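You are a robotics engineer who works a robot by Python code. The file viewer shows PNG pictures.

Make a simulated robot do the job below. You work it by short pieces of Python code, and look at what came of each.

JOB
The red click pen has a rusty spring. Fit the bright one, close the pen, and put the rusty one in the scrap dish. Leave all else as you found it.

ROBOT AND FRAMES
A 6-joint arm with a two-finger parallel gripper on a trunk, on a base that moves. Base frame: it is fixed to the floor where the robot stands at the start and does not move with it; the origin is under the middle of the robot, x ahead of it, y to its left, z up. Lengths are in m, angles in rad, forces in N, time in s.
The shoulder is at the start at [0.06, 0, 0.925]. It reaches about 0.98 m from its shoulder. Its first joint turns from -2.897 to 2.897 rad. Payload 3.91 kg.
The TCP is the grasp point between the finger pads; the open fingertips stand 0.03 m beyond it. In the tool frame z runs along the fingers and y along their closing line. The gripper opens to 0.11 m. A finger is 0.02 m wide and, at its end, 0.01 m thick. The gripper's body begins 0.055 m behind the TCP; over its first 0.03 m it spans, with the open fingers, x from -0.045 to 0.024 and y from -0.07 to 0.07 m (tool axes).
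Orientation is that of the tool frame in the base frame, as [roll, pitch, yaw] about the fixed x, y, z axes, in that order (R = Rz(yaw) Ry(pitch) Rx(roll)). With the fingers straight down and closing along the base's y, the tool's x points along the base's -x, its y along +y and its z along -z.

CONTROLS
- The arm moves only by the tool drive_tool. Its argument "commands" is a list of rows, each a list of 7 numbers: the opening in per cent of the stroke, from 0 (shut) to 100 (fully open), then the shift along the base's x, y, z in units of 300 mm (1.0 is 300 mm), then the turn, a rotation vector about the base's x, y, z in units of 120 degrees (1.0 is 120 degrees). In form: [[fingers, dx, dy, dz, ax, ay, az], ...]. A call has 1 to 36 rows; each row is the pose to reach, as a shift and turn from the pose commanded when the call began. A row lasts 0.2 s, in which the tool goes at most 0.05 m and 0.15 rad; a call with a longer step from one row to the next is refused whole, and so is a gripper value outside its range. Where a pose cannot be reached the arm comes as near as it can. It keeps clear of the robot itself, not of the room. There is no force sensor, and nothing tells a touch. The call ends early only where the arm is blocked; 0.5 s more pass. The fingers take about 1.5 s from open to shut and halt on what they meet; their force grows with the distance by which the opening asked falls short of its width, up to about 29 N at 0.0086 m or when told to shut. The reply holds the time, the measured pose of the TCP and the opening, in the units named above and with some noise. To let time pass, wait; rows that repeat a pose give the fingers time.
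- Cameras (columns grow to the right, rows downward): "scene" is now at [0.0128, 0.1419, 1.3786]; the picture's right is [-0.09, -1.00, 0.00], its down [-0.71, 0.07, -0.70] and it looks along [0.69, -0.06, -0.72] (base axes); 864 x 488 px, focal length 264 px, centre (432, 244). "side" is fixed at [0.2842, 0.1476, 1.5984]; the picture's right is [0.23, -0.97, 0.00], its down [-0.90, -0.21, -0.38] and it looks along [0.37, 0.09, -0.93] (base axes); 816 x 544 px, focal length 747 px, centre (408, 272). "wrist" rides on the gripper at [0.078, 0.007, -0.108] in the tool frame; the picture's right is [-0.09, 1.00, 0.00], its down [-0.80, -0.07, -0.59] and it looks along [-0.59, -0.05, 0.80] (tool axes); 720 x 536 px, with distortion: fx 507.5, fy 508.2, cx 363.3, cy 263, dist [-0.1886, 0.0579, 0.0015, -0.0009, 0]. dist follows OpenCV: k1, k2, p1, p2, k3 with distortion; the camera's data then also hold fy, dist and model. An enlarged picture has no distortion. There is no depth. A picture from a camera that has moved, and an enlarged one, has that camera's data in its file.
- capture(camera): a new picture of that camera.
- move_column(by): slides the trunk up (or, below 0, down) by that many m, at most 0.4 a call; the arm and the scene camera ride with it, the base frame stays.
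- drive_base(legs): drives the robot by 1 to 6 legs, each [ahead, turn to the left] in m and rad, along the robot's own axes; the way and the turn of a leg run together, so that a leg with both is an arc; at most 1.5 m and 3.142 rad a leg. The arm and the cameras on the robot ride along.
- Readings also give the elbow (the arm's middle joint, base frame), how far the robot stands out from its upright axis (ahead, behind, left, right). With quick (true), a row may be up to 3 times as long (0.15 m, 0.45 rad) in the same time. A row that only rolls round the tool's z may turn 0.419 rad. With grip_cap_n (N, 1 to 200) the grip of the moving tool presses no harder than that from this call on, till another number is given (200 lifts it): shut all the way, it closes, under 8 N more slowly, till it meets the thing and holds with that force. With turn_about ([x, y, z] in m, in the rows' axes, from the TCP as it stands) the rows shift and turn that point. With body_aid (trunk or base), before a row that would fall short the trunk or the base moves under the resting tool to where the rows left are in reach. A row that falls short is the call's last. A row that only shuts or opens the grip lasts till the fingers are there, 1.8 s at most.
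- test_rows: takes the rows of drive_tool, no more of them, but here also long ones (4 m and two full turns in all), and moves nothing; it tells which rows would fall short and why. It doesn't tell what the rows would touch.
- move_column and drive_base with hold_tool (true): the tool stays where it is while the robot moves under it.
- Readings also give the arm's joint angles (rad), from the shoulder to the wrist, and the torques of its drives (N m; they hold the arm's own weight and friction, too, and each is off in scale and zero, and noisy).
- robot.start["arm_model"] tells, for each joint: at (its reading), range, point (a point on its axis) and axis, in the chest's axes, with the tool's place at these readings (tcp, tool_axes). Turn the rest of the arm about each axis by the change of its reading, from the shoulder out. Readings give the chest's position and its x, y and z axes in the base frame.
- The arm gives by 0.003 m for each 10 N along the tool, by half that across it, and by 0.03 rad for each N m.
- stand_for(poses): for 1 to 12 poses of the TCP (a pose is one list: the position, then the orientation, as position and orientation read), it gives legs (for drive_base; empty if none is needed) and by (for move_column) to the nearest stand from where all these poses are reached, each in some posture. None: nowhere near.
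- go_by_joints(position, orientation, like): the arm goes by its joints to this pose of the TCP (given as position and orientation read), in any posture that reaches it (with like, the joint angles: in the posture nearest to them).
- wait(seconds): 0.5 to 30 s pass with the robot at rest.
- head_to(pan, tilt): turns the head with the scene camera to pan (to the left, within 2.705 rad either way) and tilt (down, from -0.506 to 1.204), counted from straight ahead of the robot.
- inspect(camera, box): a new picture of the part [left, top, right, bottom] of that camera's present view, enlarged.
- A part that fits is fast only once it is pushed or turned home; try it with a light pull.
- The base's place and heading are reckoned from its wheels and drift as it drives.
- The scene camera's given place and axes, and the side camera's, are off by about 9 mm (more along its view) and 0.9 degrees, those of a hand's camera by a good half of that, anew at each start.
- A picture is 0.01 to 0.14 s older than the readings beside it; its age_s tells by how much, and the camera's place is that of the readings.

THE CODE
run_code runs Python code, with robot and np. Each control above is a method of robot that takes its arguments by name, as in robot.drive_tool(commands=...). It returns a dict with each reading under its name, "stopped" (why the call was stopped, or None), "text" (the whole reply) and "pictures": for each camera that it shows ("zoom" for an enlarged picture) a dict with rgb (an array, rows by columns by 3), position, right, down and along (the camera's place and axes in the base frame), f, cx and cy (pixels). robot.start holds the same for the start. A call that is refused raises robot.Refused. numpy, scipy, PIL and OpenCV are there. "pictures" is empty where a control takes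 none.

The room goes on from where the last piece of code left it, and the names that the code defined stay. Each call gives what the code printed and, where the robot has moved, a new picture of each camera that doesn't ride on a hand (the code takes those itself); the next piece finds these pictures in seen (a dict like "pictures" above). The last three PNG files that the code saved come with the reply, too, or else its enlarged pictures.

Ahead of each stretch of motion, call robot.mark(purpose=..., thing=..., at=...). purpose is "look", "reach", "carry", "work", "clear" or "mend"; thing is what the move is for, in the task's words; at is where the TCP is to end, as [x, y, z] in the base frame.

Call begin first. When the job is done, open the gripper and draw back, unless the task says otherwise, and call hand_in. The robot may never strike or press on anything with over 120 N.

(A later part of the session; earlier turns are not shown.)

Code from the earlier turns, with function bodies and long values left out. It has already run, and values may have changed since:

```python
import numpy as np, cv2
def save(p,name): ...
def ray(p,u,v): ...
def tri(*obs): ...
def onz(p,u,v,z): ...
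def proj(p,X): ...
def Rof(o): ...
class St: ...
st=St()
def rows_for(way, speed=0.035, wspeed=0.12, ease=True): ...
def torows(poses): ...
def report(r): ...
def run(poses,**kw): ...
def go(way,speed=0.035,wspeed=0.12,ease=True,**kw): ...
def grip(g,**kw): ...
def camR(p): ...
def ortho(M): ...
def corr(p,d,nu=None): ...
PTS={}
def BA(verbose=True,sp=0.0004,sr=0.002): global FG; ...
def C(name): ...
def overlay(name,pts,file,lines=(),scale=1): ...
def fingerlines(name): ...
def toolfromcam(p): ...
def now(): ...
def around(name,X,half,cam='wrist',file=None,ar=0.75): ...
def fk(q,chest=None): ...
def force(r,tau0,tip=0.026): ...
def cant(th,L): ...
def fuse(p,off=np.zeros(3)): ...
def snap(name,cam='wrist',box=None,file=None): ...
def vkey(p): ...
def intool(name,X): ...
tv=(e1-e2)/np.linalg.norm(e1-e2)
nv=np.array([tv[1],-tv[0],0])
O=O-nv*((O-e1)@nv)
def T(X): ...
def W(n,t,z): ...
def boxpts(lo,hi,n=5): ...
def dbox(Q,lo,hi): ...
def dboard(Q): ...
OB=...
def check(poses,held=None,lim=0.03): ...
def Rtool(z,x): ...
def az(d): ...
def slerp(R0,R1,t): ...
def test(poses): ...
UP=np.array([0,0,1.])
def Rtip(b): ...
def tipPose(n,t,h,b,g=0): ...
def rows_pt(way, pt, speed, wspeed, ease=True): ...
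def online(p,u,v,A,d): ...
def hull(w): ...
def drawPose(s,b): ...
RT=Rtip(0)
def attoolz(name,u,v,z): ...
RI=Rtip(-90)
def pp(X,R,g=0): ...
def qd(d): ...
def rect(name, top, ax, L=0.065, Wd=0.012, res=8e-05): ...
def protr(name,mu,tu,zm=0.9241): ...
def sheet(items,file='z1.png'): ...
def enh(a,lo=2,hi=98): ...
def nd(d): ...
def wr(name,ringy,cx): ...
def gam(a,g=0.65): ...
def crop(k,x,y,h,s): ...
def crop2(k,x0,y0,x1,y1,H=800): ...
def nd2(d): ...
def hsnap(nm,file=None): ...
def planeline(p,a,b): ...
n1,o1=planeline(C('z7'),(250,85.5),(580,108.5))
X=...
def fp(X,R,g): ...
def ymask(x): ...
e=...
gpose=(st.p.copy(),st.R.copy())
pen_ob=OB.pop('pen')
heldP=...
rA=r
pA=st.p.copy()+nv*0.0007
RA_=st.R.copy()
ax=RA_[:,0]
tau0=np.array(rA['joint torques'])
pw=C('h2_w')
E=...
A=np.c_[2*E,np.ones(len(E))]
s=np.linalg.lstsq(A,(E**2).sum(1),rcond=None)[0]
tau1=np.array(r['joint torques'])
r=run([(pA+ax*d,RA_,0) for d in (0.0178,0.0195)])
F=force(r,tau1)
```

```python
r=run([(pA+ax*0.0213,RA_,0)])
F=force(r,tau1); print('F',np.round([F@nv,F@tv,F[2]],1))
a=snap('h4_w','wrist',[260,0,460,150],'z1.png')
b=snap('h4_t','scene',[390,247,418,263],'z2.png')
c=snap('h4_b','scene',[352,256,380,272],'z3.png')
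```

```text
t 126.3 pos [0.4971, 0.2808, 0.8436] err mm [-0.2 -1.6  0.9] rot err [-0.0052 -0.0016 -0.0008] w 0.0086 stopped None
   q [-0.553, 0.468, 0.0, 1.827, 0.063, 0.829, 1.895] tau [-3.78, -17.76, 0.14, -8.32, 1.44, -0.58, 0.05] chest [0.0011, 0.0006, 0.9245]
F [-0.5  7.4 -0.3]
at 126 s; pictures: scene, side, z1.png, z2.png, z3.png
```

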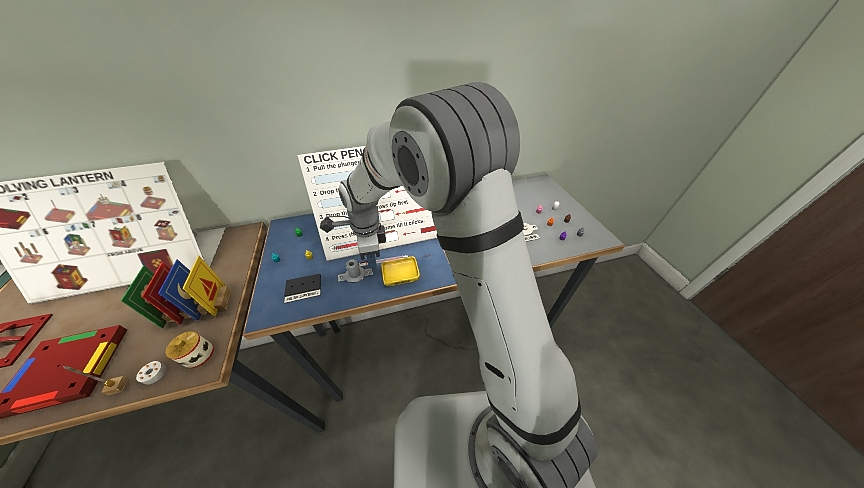

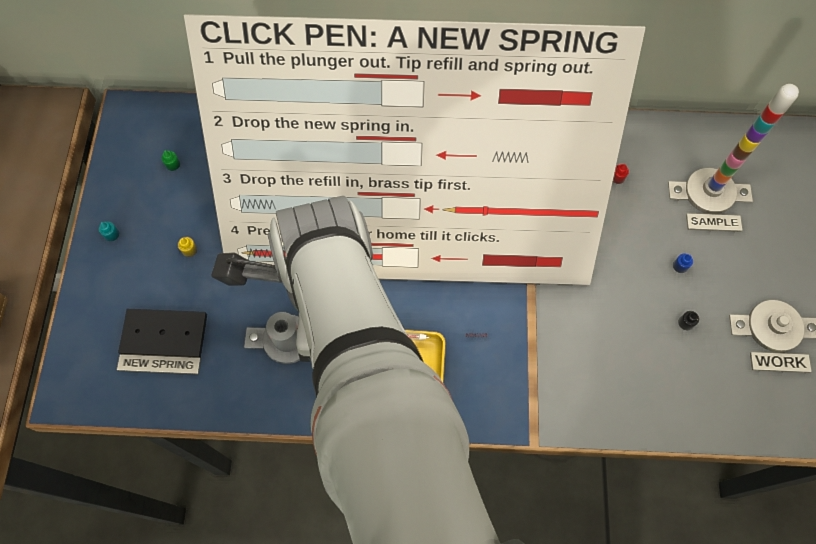

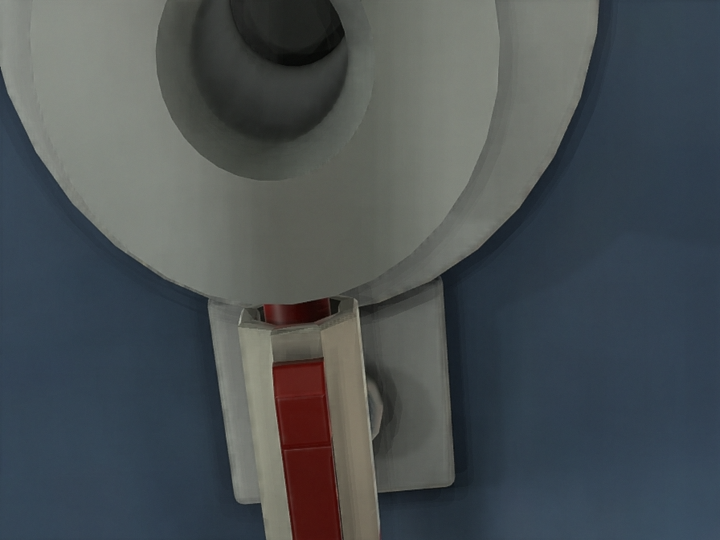

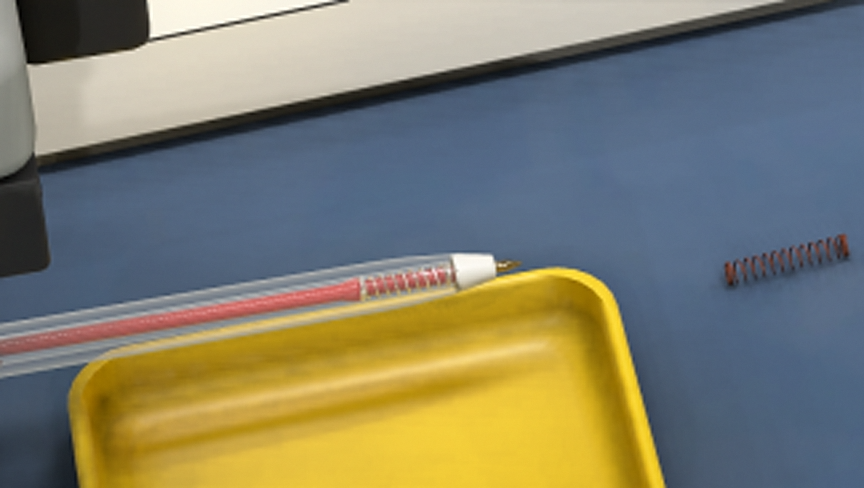

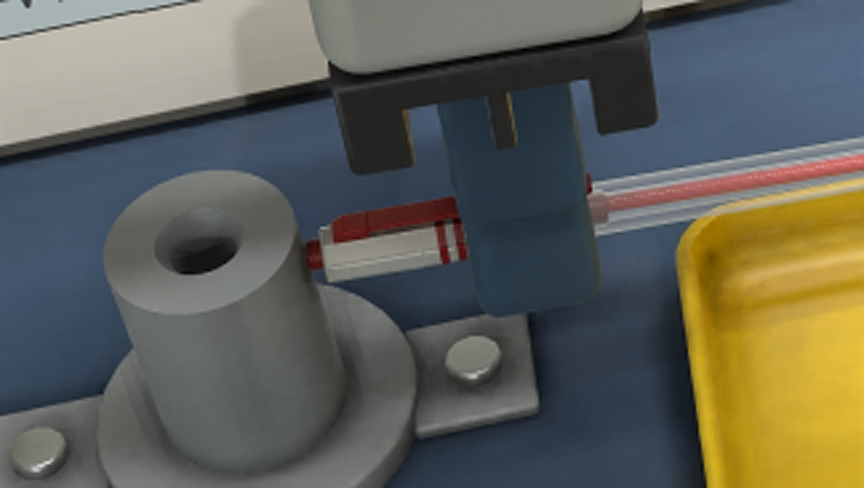

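```python
robot.mark(purpose='work',thing='plunger: release the button',at=[float(x) for x in pA+ax*0.005])
r=run([(pA+ax*d,RA_,0) for d in (0.018,0.014,0.010,0.007,0.005)])
a=snap('h5_w','wrist',[260,0,460,150],'z1.png')
b=snap('h5_t','scene',[390,247,418,263],'z2.png')
c=snap('h5_b','scene',[352,256,380,272],'z3.png')
```

```text
t 127.7 pos [0.4995, 0.2672, 0.8416] err mm [-0.8  0.8 -0.3] rot err [ 0.0009 -0.0014 -0.0008] w 0.0086 stopped None
   q [-0.525, 0.457, 0.0, 1.85, 0.07, 0.817, 1.862] tau [0.8, -17.95, 0.03, -7.3, 0.05, 0.03, 0.08] chest [0.0009, 0.001, 0.9245]
at 128 s; pictures: scene, side, z1.png, z2.png, z3.png
```

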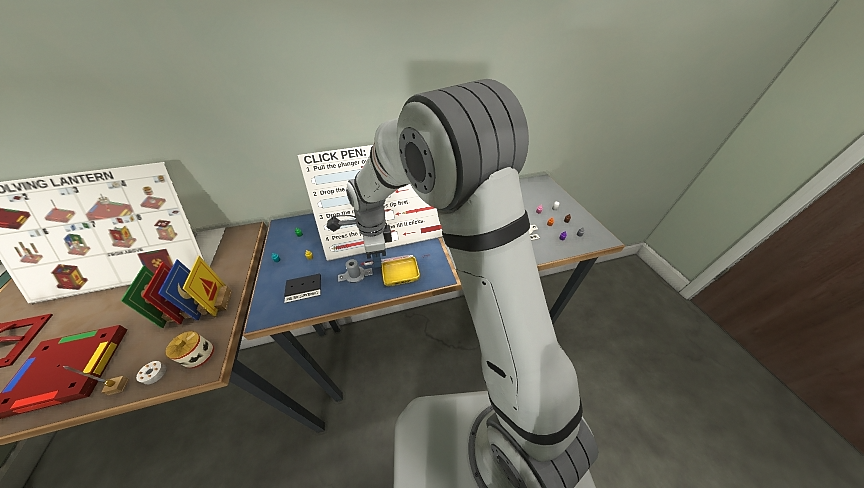

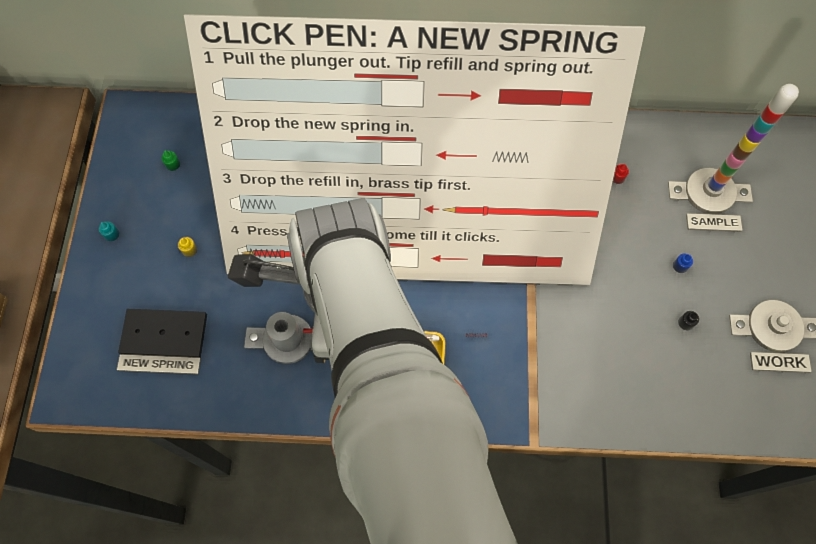

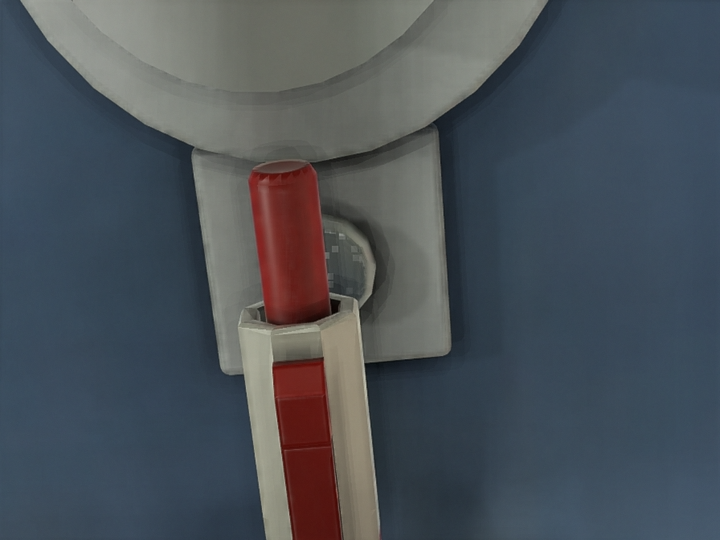

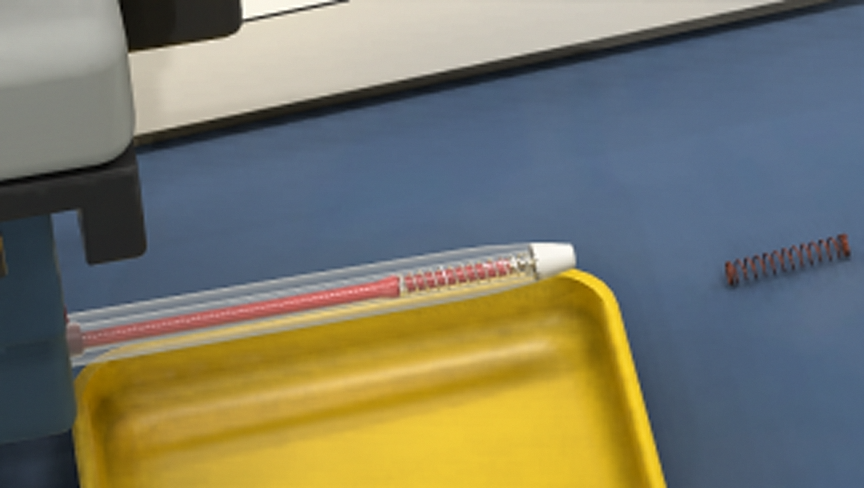

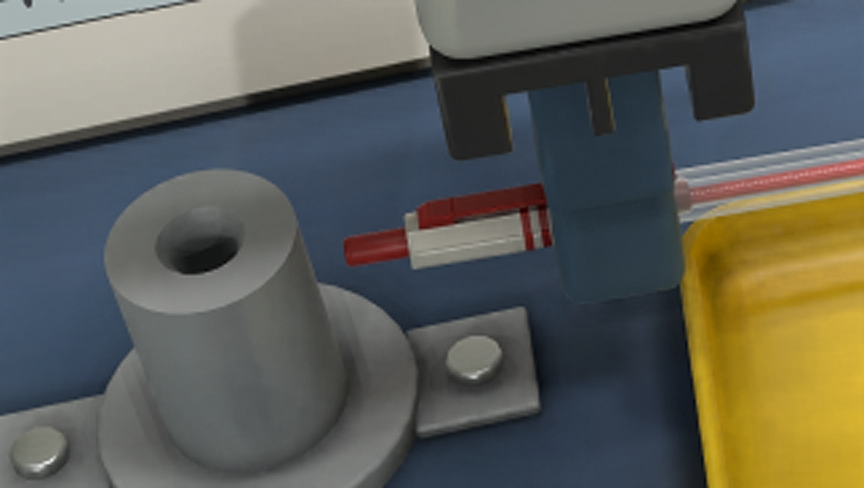

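```python
print('mouth',attoolz('h5_w',298,311,0.0226),'btn',attoolz('h5_w',281,166,0.0226))
hov=(gpose[0]+UP*0.052,RI,0)
way=[tipPose(0.106,-0.035,0.068,-9),tipPose(0.106,-0.026,0.125,-28),tipPose(0.106,-0.011,0.185,-60),(gpose[0]+UP*0.064,RI,0),hov]
P=rows_for(way,0.03,0.12)
print(len(P)); check(P,heldP); test(P)
robot.mark(purpose='carry',thing='closed pen back to its holder',at=[float(x) for x in gpose[0]])
r=run(P)
a=snap('k1_s','side',[240,270,350,350],'z1.png')
b=snap('k1_c','scene',[330,235,390,285],'z2.png')
c=snap('k1_w','wrist',[270,0,440,300],'z3.png')
```

```text
mouth [ 0.0347 -0.      0.0226] btn [ 0.0456 -0.      0.0226]
16
close: {('finger', 'dish'): (0.0232, 0), ('held', 'dish'): (0.0164, 0), ('held', 'holder'): (0.0042, 0)}
every row is in reach
t 131.2 pos [0.4907, 0.3113, 0.9402] err mm [-0.7 -0.4 -0.8] rot err [ 0.0014 -0.0012 -0.0042] w 0.0086 stopped None
   q [-0.23, 0.59, 0.0, 1.998, 1.613, 1.546, 0.552] tau [0.51, -19.45, 0.14, -5.74, 0.57, 0.9, 0.06] chest [0.001, 0.0011, 0.9245]
at 131 s; pictures: scene, side, z1.png, z2.png, z3.png
```

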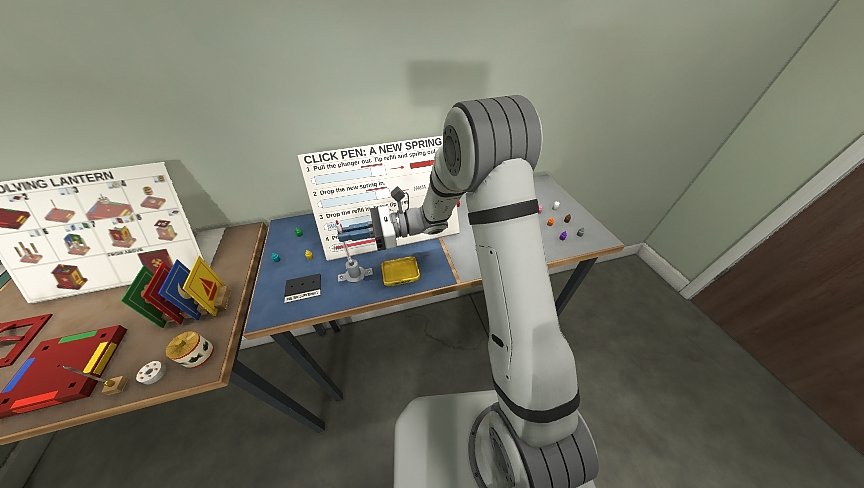

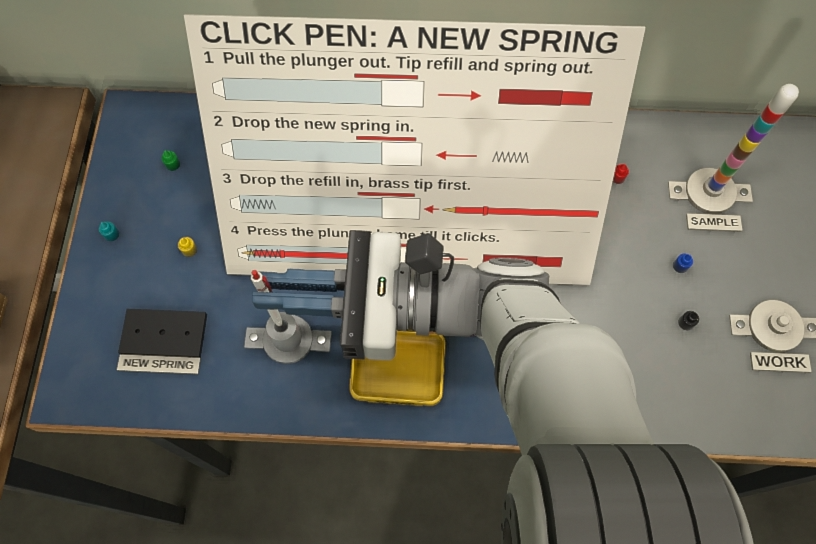

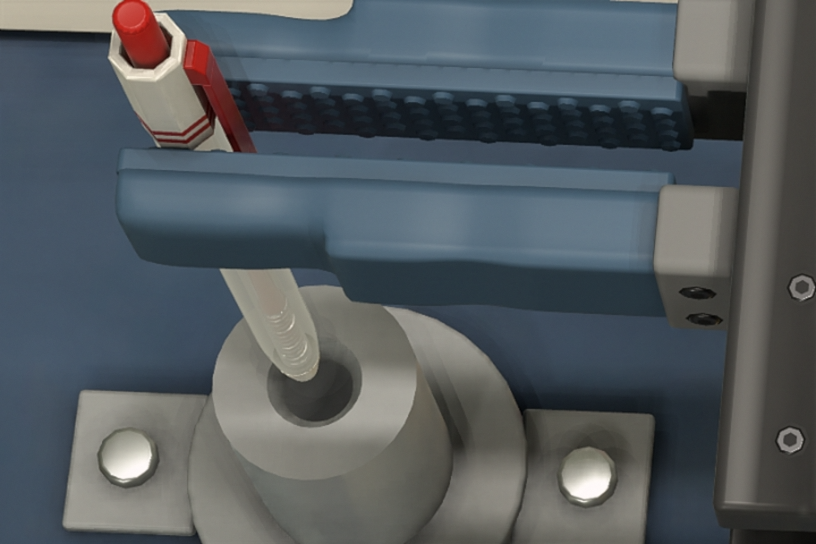

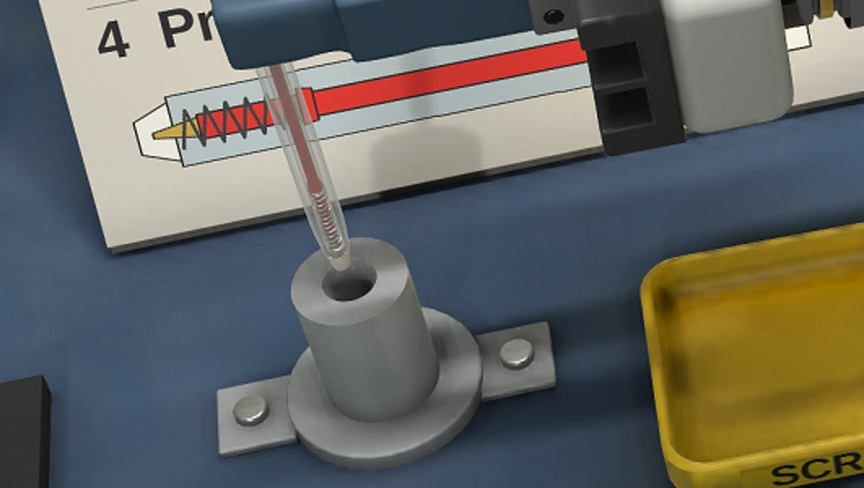

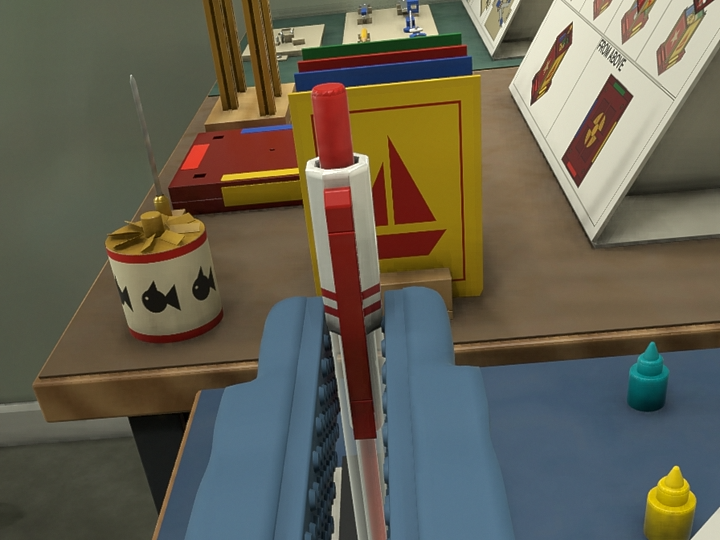

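```python
X,e=tri(('k1_s',303,371),('k1_c',341,265)); print('nose',T(X),e, 'side on z',T(onz(C('k1_s'),303,371,0.841)),'scene on z',T(onz(C('k1_c'),341,265,0.841)))
n1=T(onz(C('k1_s'),303,371,0.841))
assert abs(n1[0]-0.1065)<0.003 and abs(n1[1]+0.0004)<0.003
r=go([(gpose[0]+UP*0.0003,RI,0)],speed=0.016)
a=snap('k2_w','wrist',[270,0,440,300],'z1.png')
print('mouth',attoolz('k2_w',338,161,0.0226))
```

```text
Traceback (most recent call last):
  File "code103", line 1, in <module>
    X,e=tri(('k1_s',303,371),('k1_c',341,265)); print('nose',T(X),e, 'side on z',T(onz(C('k1_s'),303,371,0.841)),'scene on z',T(onz(C('k1_c'),341,265,0.841)))
        ~~~^^^^^^^^^^^^^^^^^^^^^^^^^^^^^^^^^^^
  File "code3", line 12, in tri
    A=np.zeros((3,3));b=np.zeros(3);rs=[ray(*o) for o in obs]
                                        ~~~^^^^
  File "code3", line 4, in ray
    if p.get('dist') is not None:
       ^^^^^
AttributeError: 'str' object has no attribute 'get'
at 131 s; pictures: none, as the robot has not moved
```

```python
X,e=tri((C('k1_s'),303,371),(C('k1_c'),341,265)); print('nose',T(X),e, 'side on z',T(onz(C('k1_s'),303,371,0.841)),'scene on z',T(onz(C('k1_c'),341,265,0.841)))
n1=T(onz(C('k1_s'),303,371,0.841))
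assert abs(n1[0]-0.1065)<0.003 and abs(n1[1]+0.0004)<0.003
r=go([(gpose[0]+UP*0.0003,RI,0)],speed=0.016)
a=snap('k2_w','wrist',[270,0,440,300],'z1.png')
print('mouth',attoolz('k2_w',338,161,0.0226))
```

```text
nose [0.1058 0.0001 0.84  ] [0.0001, 0.0001] side on z [ 0.1055 -0.      0.841 ] scene on z [ 0.1049 -0.0001  0.841 ]
t 132.7 pos [0.492, 0.312, 0.8904] err mm [0.6 0.3 1.1] rot err [ 0.     -0.0018 -0.0062] w 0.0086 stopped None
   q [-0.234, 0.698, 0.0, 1.991, 1.616, 1.548, 0.449] tau [1.15, -19.68, 0.28, -5.5, 0.53, 1.0, 0.02] chest [0.0011, 0.0011, 0.9244]
mouth [0.0349 0.0002 0.0226]
at 133 s; pictures: scene, side, z1.png
```

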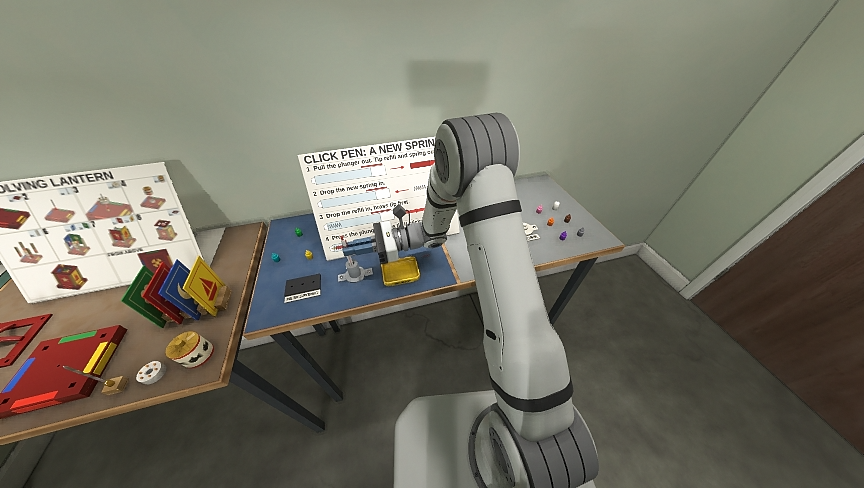

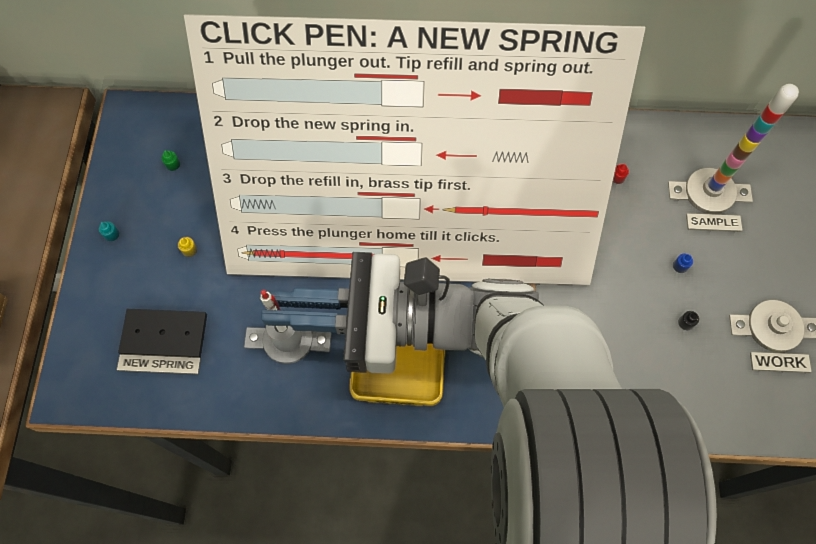

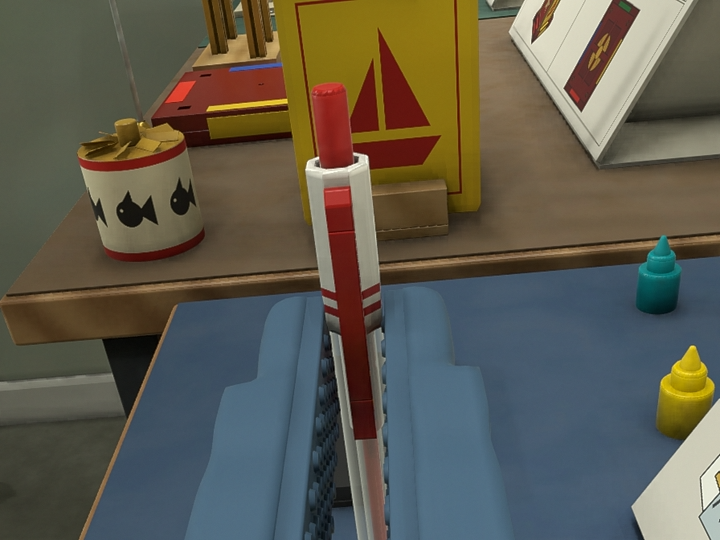

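```python
pb=gpose[0]+UP*0.0475+tv*0.002
robot.mark(purpose='reach',thing='plunger button, for a light pull',at=[float(x) for x in pb])
r=grip(16)
r=go([(pb,RI,16)],speed=0.025)
a=snap('k3_w','wrist',[285,110,425,260],'z1.png')
b=snap('k3_s','side',[240,270,350,350],'z2.png')
c=snap('k3_c','scene',[325,228,385,284],'z3.png')
```

```text
t 133.5 pos [0.4924, 0.3119, 0.8901] err mm [1.  0.2 0.8] rot err [-0.0006 -0.0017 -0.0074] w 0.0179 stopped None
   q [-0.232, 0.7, 0.0, 1.991, 1.614, 1.548, 0.449] tau [0.68, -20.12, -0.02, -4.93, 0.54, 1.04, 0.09] chest [0.0011, 0.0011, 0.9244]
t 134.6 pos [0.4919, 0.3143, 0.9375] err mm [0.9 0.6 1. ] rot err [-0.0014 -0.0011 -0.0034] w 0.0179 stopped None
   q [-0.236, 0.6, 0.0, 1.993, 1.614, 1.541, 0.546] tau [0.41, -19.27, 0.14, -5.18, 0.72, 1.01, 0.09] chest [0.001, 0.001, 0.9244]
at 135 s; pictures: scene, side, z1.png, z2.png, z3.png
```

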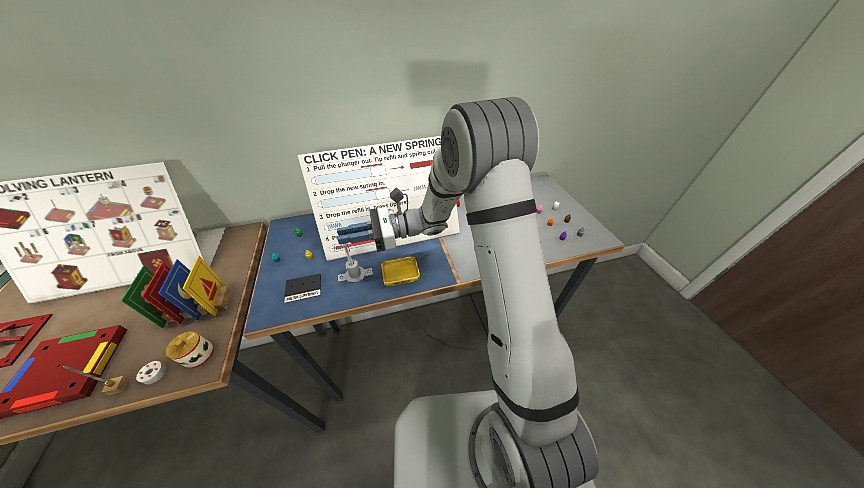

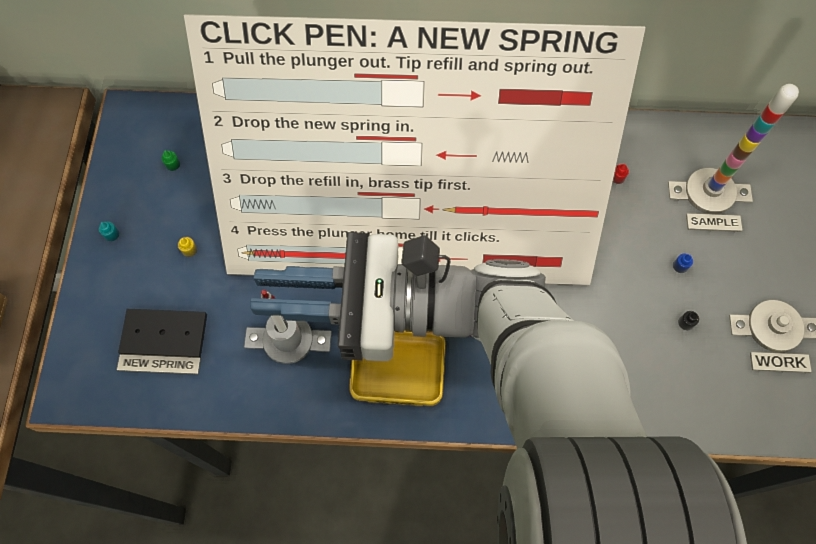

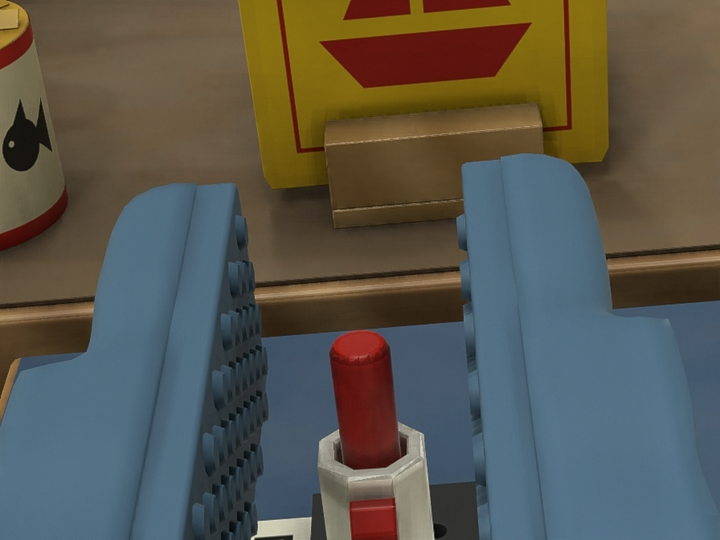

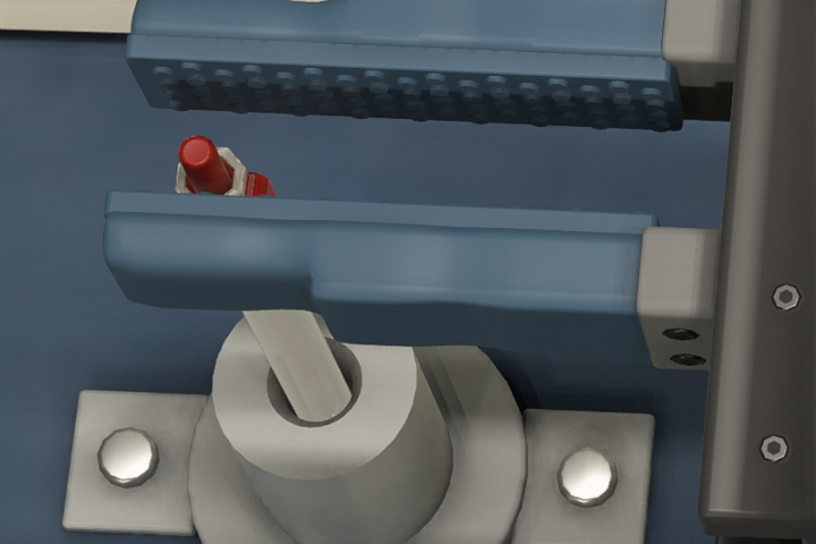

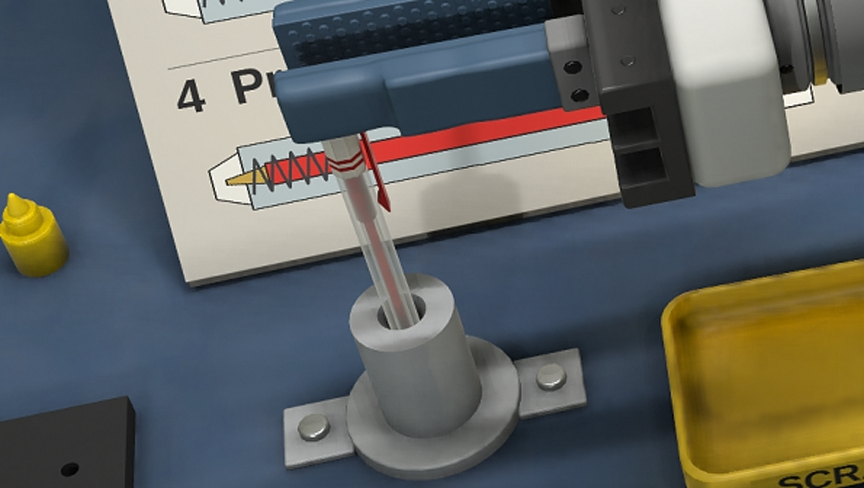

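```python
X,e=tri((C('k3_w'),360,346),(C('k3_s'),197,151)); print('btn',X,intool('k3_w',X),e)
M,e=tri((C('k3_w'),371,448),(C('k3_s'),211,179)); print('mouth',M,intool('k3_w',M),e)
assert intool('k3_w',M)[0]<-0.0108
robot.mark(purpose='work',thing='plunger: light pull to check it holds',at=[float(x) for x in pb+UP*0.01])
r=grip(0,grip_cap_n=12)
r=go([(pb+UP*0.010,RI,0)],speed=0.005)
a=snap('k4_w','wrist',[285,110,425,260],'z1.png')
b=snap('k4_s','side',[240,270,350,350],'z2.png')
c=snap('k4_c','scene',[325,228,385,284],'z3.png')
```

```text
btn [0.4874 0.3346 0.9344] [-0.0022  0.      0.0212] [0.0002, 0.0002]
mouth [0.4873 0.3345 0.9239] [-0.0127 -0.0001  0.0211] [0.0001, 0.0001]
t 136.2 pos [0.4916, 0.3153, 0.9363] err mm [ 0.6  1.6 -0.2] rot err [-0.0037 -0.0007 -0.0022] w 0.0048 stopped None
   q [-0.236, 0.6, 0.0, 1.995, 1.616, 1.541, 0.546] tau [0.93, -19.18, -0.05, -5.78, 0.53, 1.06, 0.05] chest [0.0011, 0.0011, 0.9244]
t 137.5 pos [0.4915, 0.3154, 0.9472] err mm [0.5 1.7 0.7] rot err [-0.0017 -0.0005 -0.0014] w 0.0049 stopped None
   q [-0.237, 0.579, 0.0, 1.993, 1.614, 1.539, 0.567] tau [0.47, -19.03, 0.01, -5.4, 0.69, 0.89, 0.06] chest [0.001, 0.0011, 0.9245]
at 138 s; pictures: scene, side, z1.png, z2.png, z3.png
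```

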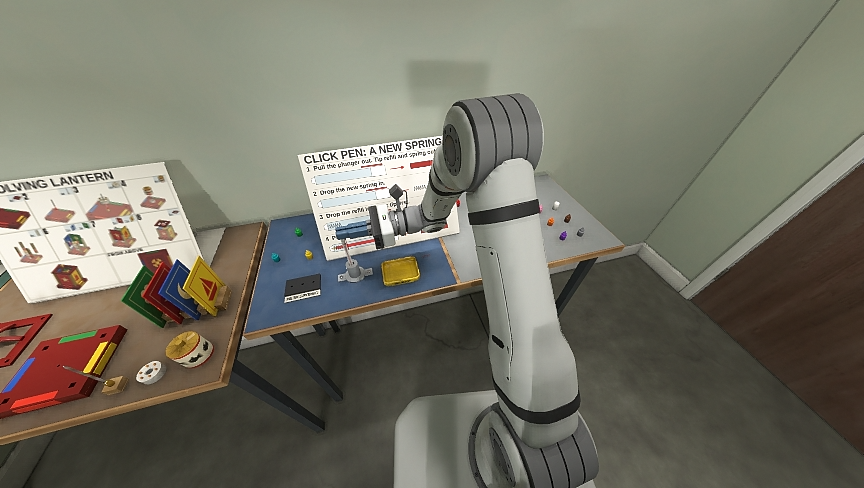

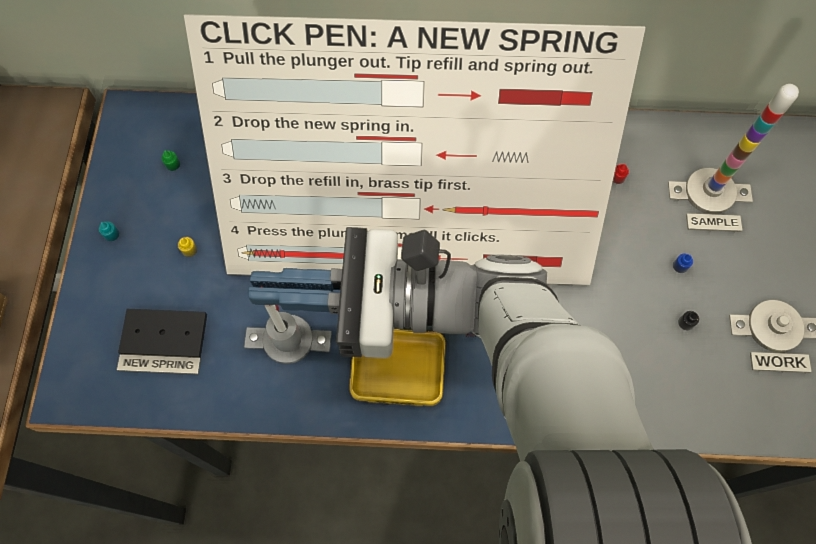

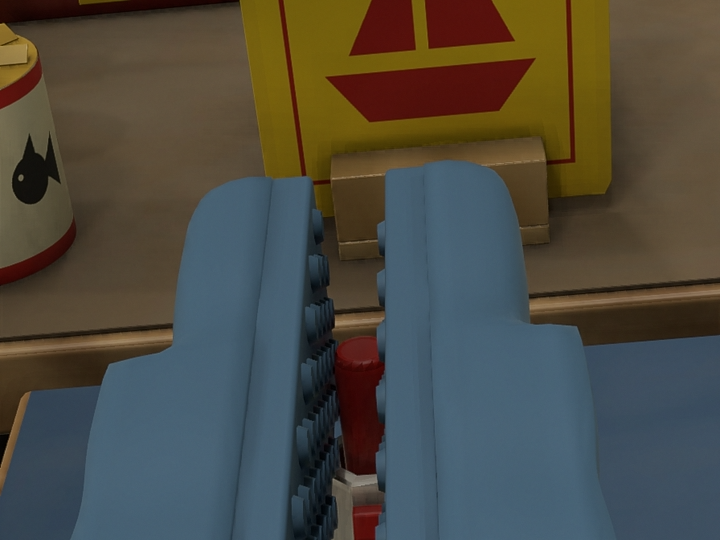

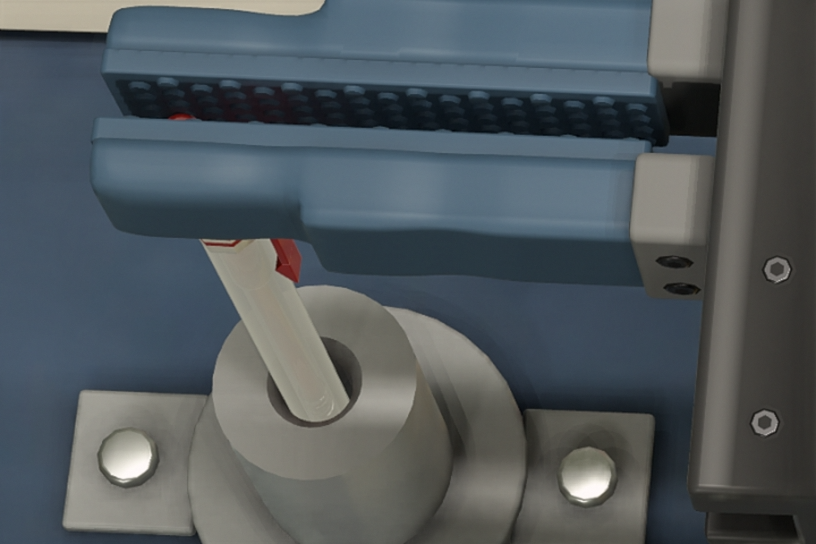

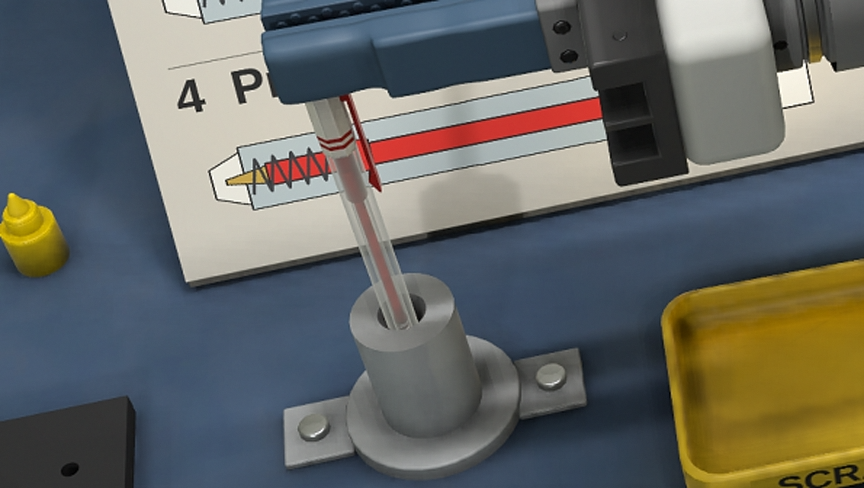

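```python
robot.mark(purpose='carry',thing='closed pen, back down in its holder',at=[float(x) for x in pb])
r=go([(pb+UP*0.0002,RI,0)],speed=0.005)
robot.mark(purpose='clear',thing='pen',at=[float(x) for x in pb-tv*0.035])
r=grip(16)
OB['pen']=pen_ob
SA=np.array([0.5376,0.1409,0.7833]); SBp=PTS['SB']; SC=(SA+SBp)/2; sd=(SA-SBp)/np.linalg.norm(SA-SBp)
RS=Rtool(-UP,sd)
print(RS, RT)
hov=(np.array([SC[0],SC[1],0.845]),RS,16)
way=[(pb-tv*0.035,RI,16),(W(0.110,-0.11,0.93),Rtip(-58),16),(W(0.118,-0.19,0.885),slerp(Rtip(-15),RS,0.2) if False else Rtip(-12),16),hov]
P=rows_for(way,0.035,0.125)
print(len(P)); check(P); test(P)
```

```text
t 138.6 pos [0.492, 0.3121, 0.9363] err mm [ 1.  -1.6 -0.4] rot err [-0.0037  0.0007 -0.0052] w 0.0049 stopped None
   q [-0.234, 0.599, 0.0, 1.995, 1.614, 1.543, 0.546] tau [0.38, -18.56, 0.24, -5.79, 0.68, 0.91, 0.03] chest [0.0011, 0.001, 0.9244]
t 139.1 pos [0.4921, 0.3123, 0.936] err mm [ 1.1 -1.4 -0.7] rot err [-0.0018  0.0001 -0.0022] w 0.0178 stopped None
   q [-0.236, 0.6, 0.0, 1.995, 1.614, 1.543, 0.546] tau [0.41, -19.02, 0.04, -5.83, 0.65, 0.98, 0.06] chest [0.001, 0.0011, 0.9244]
[[-0.2488  0.9686 -0.    ]
 [ 0.9686  0.2488 -0.    ]
 [ 0.     -0.     -1.    ]] [[-0.1859  0.9826  0.    ]
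 [ 0.9826  0.1859 -0.    ]
 [ 0.      0.     -1.    ]]
16
close: {('finger', 'pen'): (0.0024, 0), ('finger', 'dish'): (0.0286, 15)}
every row is in reach
at 139 s; pictures: scene, side
```

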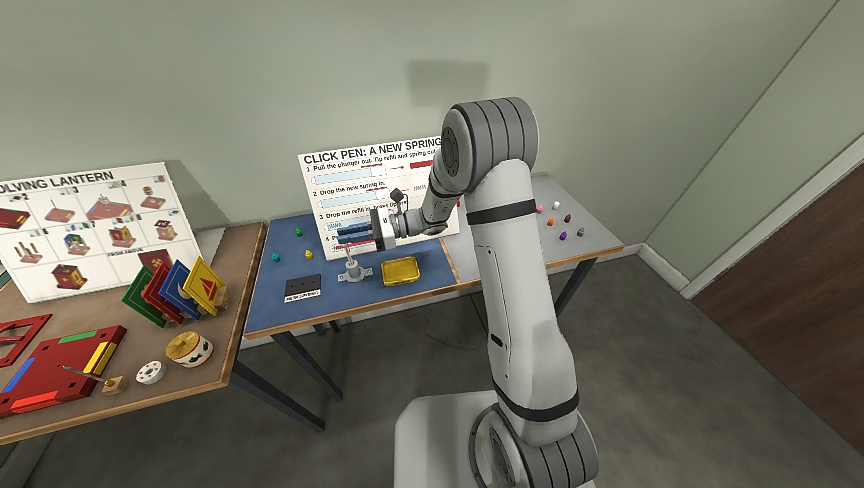

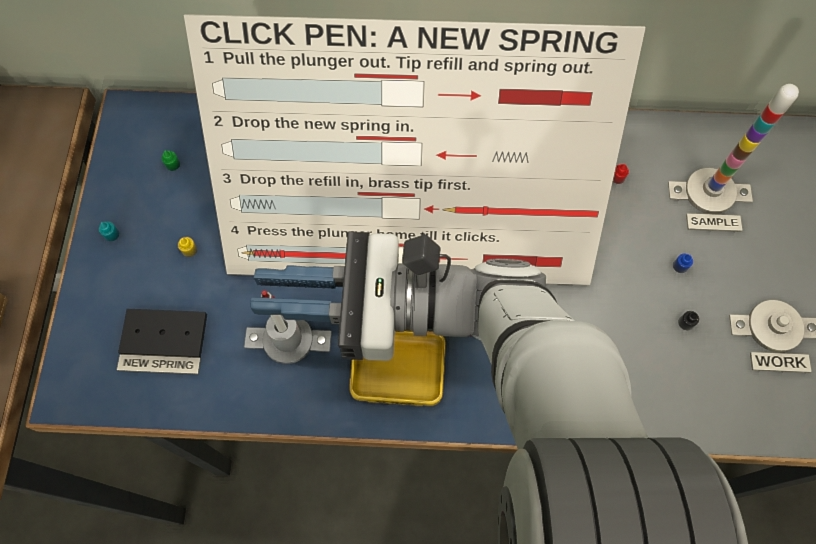

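```python
hov=(np.array([SC[0],SC[1],0.835]),RS,14)
way[-1]=hov
P=rows_for(way,0.035,0.125); check(P)
robot.mark(purpose='reach',thing='rusty spring',at=[float(SC[0]),float(SC[1]),0.812])
r=run(P)
a=around('s1_w',SC,75,'wrist','z1.png')
b=snap('s1_c','scene',[405,232,455,266],'z2.png')
c=snap('s1_p','side',[240,275,360,360],'z3.png')
```

```text
close: {('finger', 'pen'): (0.0024, 0), ('finger', 'dish'): (0.0244, 14), ('finger', 'table'): (0.024, 15)}
t 143.1 pos [0.5395, 0.1287, 0.8349] err mm [-1.2 -0.1 -0.1] rot err [ 0.0004 -0.0015 -0.0012] w 0.0164 stopped None
   q [-0.264, 0.44, 0.0, 1.904, 0.0, 0.796, 1.583] tau [1.27, -18.09, 0.11, -6.77, 0.13, -0.05, 0.01] chest [0.001, 0.001, 0.9244]
at 143 s; pictures: scene, side, z1.png, z2.png, z3.png
```

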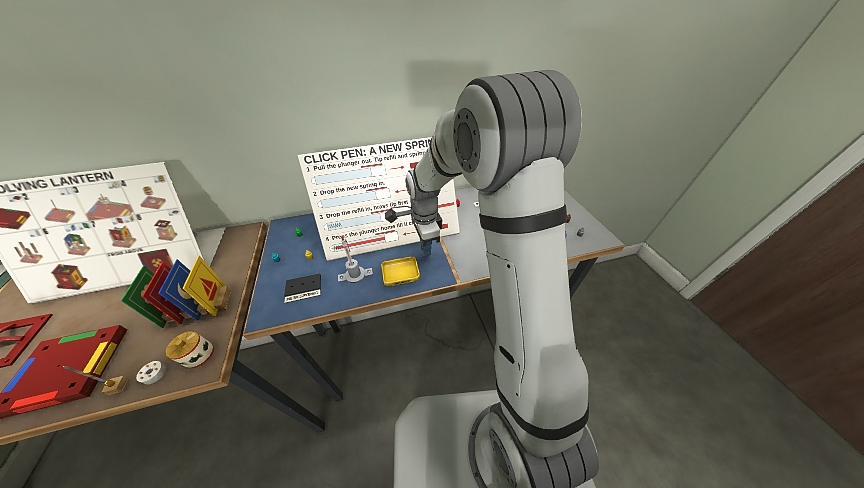

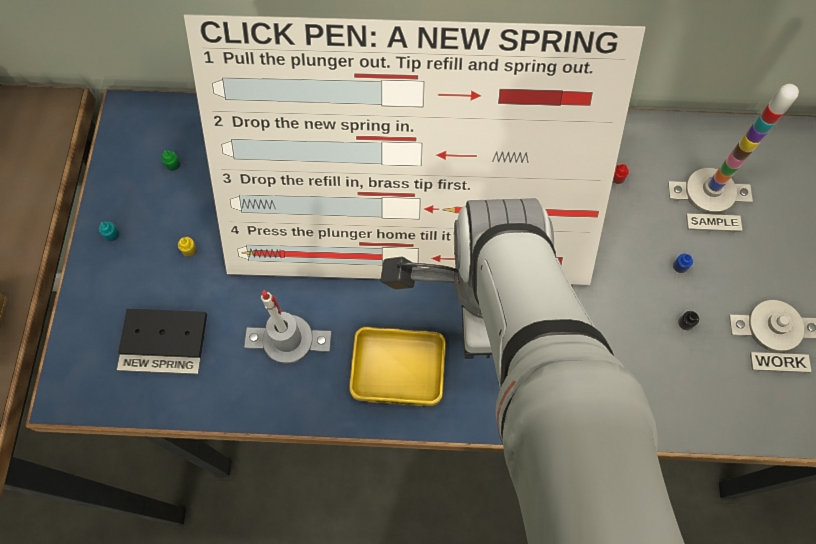

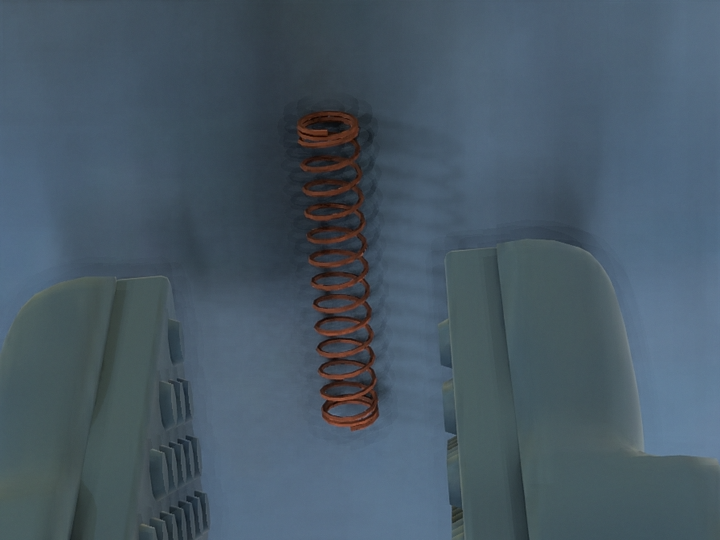

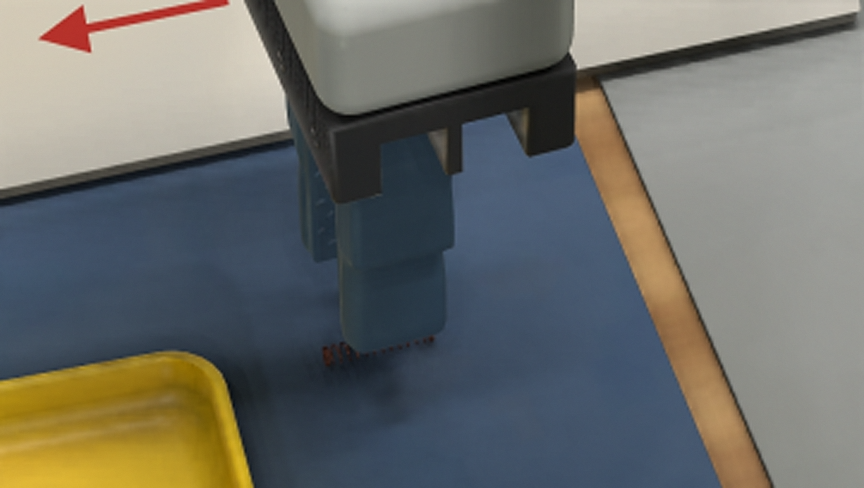

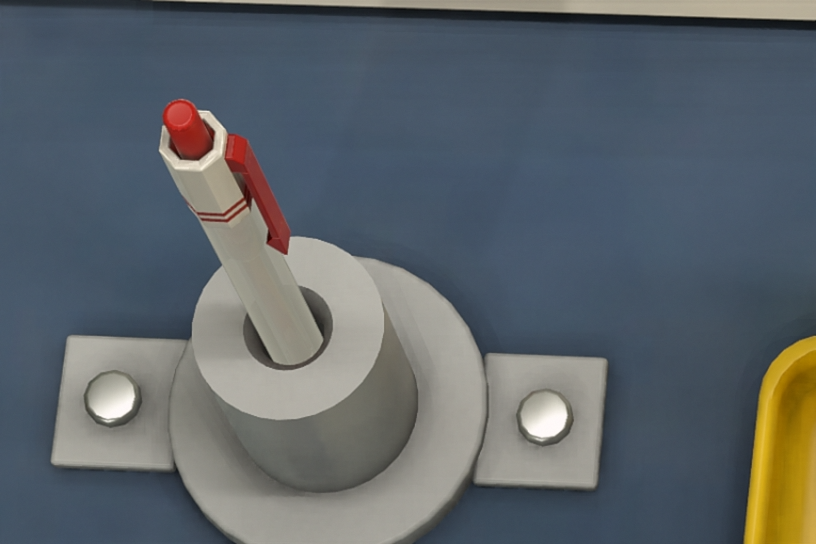

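```python
pw=C('s1_w')
A1=onz(pw,328,124,0.7833); B1=onz(pw,350,415,0.7833)
print(A1,B1,np.linalg.norm(A1-B1)); print(intool('s1_w',A1),intool('s1_w',B1))
print(tri((pw,328,124),(C('s1_c'),324,356)))
print(tri((pw,328,124),(C('h2_t'),727,273)), tri((pw,350,415),(C('h2_t'),849,246)))
# finger tip in tool
print('tip corners',attoolz('s1_w',165,277,0.0297),attoolz('s1_w',447,251,0.0297))
```

```text
[0.5374 0.1395 0.7833] [0.5427 0.1165 0.7833] 0.023541636892037088
[0.0101 0.0013 0.0517] [-0.0134  0.0006  0.0517]
(array([0.5374, 0.14  , 0.785 ]), [0.0002, 0.0002])
(array([0.5374, 0.1401, 0.7851]), [0.0001, 0.0001]) (array([0.5427, 0.1168, 0.7843]), [0.0003, 0.0003])
tip corners [ 0.0097 -0.0092  0.0297] [0.0098 0.0091 0.0297]
at 143 s; pictures: none, as the robot has not moved
```

```python
sd=np.array([0.5374-0.5427,0.1398-0.1166,0]); sd/=np.linalg.norm(sd); RS=Rtool(-UP,sd)
ps_=np.array([0.5405,0.1284,0.8118])
robot.mark(purpose='reach',thing='rusty spring',at=[float(x) for x in ps_])
tau0=np.array(r['joint torques'])
r=go([(ps_,RS,11)],speed=0.009)
print('F',np.round(force(r,tau0),1))
r=grip(1.8,grip_cap_n=10)
a=snap('s2_w','wrist',[285,110,425,260],'z1.png')
b=snap('s2_c','scene',[410,240,444,262],'z2.png')
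```

```text
t 144.6 pos [0.5412, 0.129, 0.8137] err mm [0.7 0.6 1.9] rot err [ 0.0013 -0.0013  0.0016] w 0.0122 stopped None
   q [-0.264, 0.48, 0.0, 1.913, 0.0, 0.749, 1.607] tau [0.7, -18.42, 0.06, -6.8, 0.05, 0.06, 0.04] chest [0.001, 0.001, 0.9244]
F [-0.4 -0.4  0.9]
t 145.6 pos [0.5408, 0.1303, 0.8122] err mm [0.3 1.9 0.4] rot err [ 0.0013 -0.0013  0.0016] w 0.0041 stopped None
   q [-0.264, 0.478, 0.0, 1.915, 0.0, 0.747, 1.607] tau [0.76, -17.92, 0.19, -6.7, 0.12, 0.04, 0.02] chest [0.001, 0.001, 0.9245]
at 146 s; pictures: scene, side, z1.png, z2.png
```

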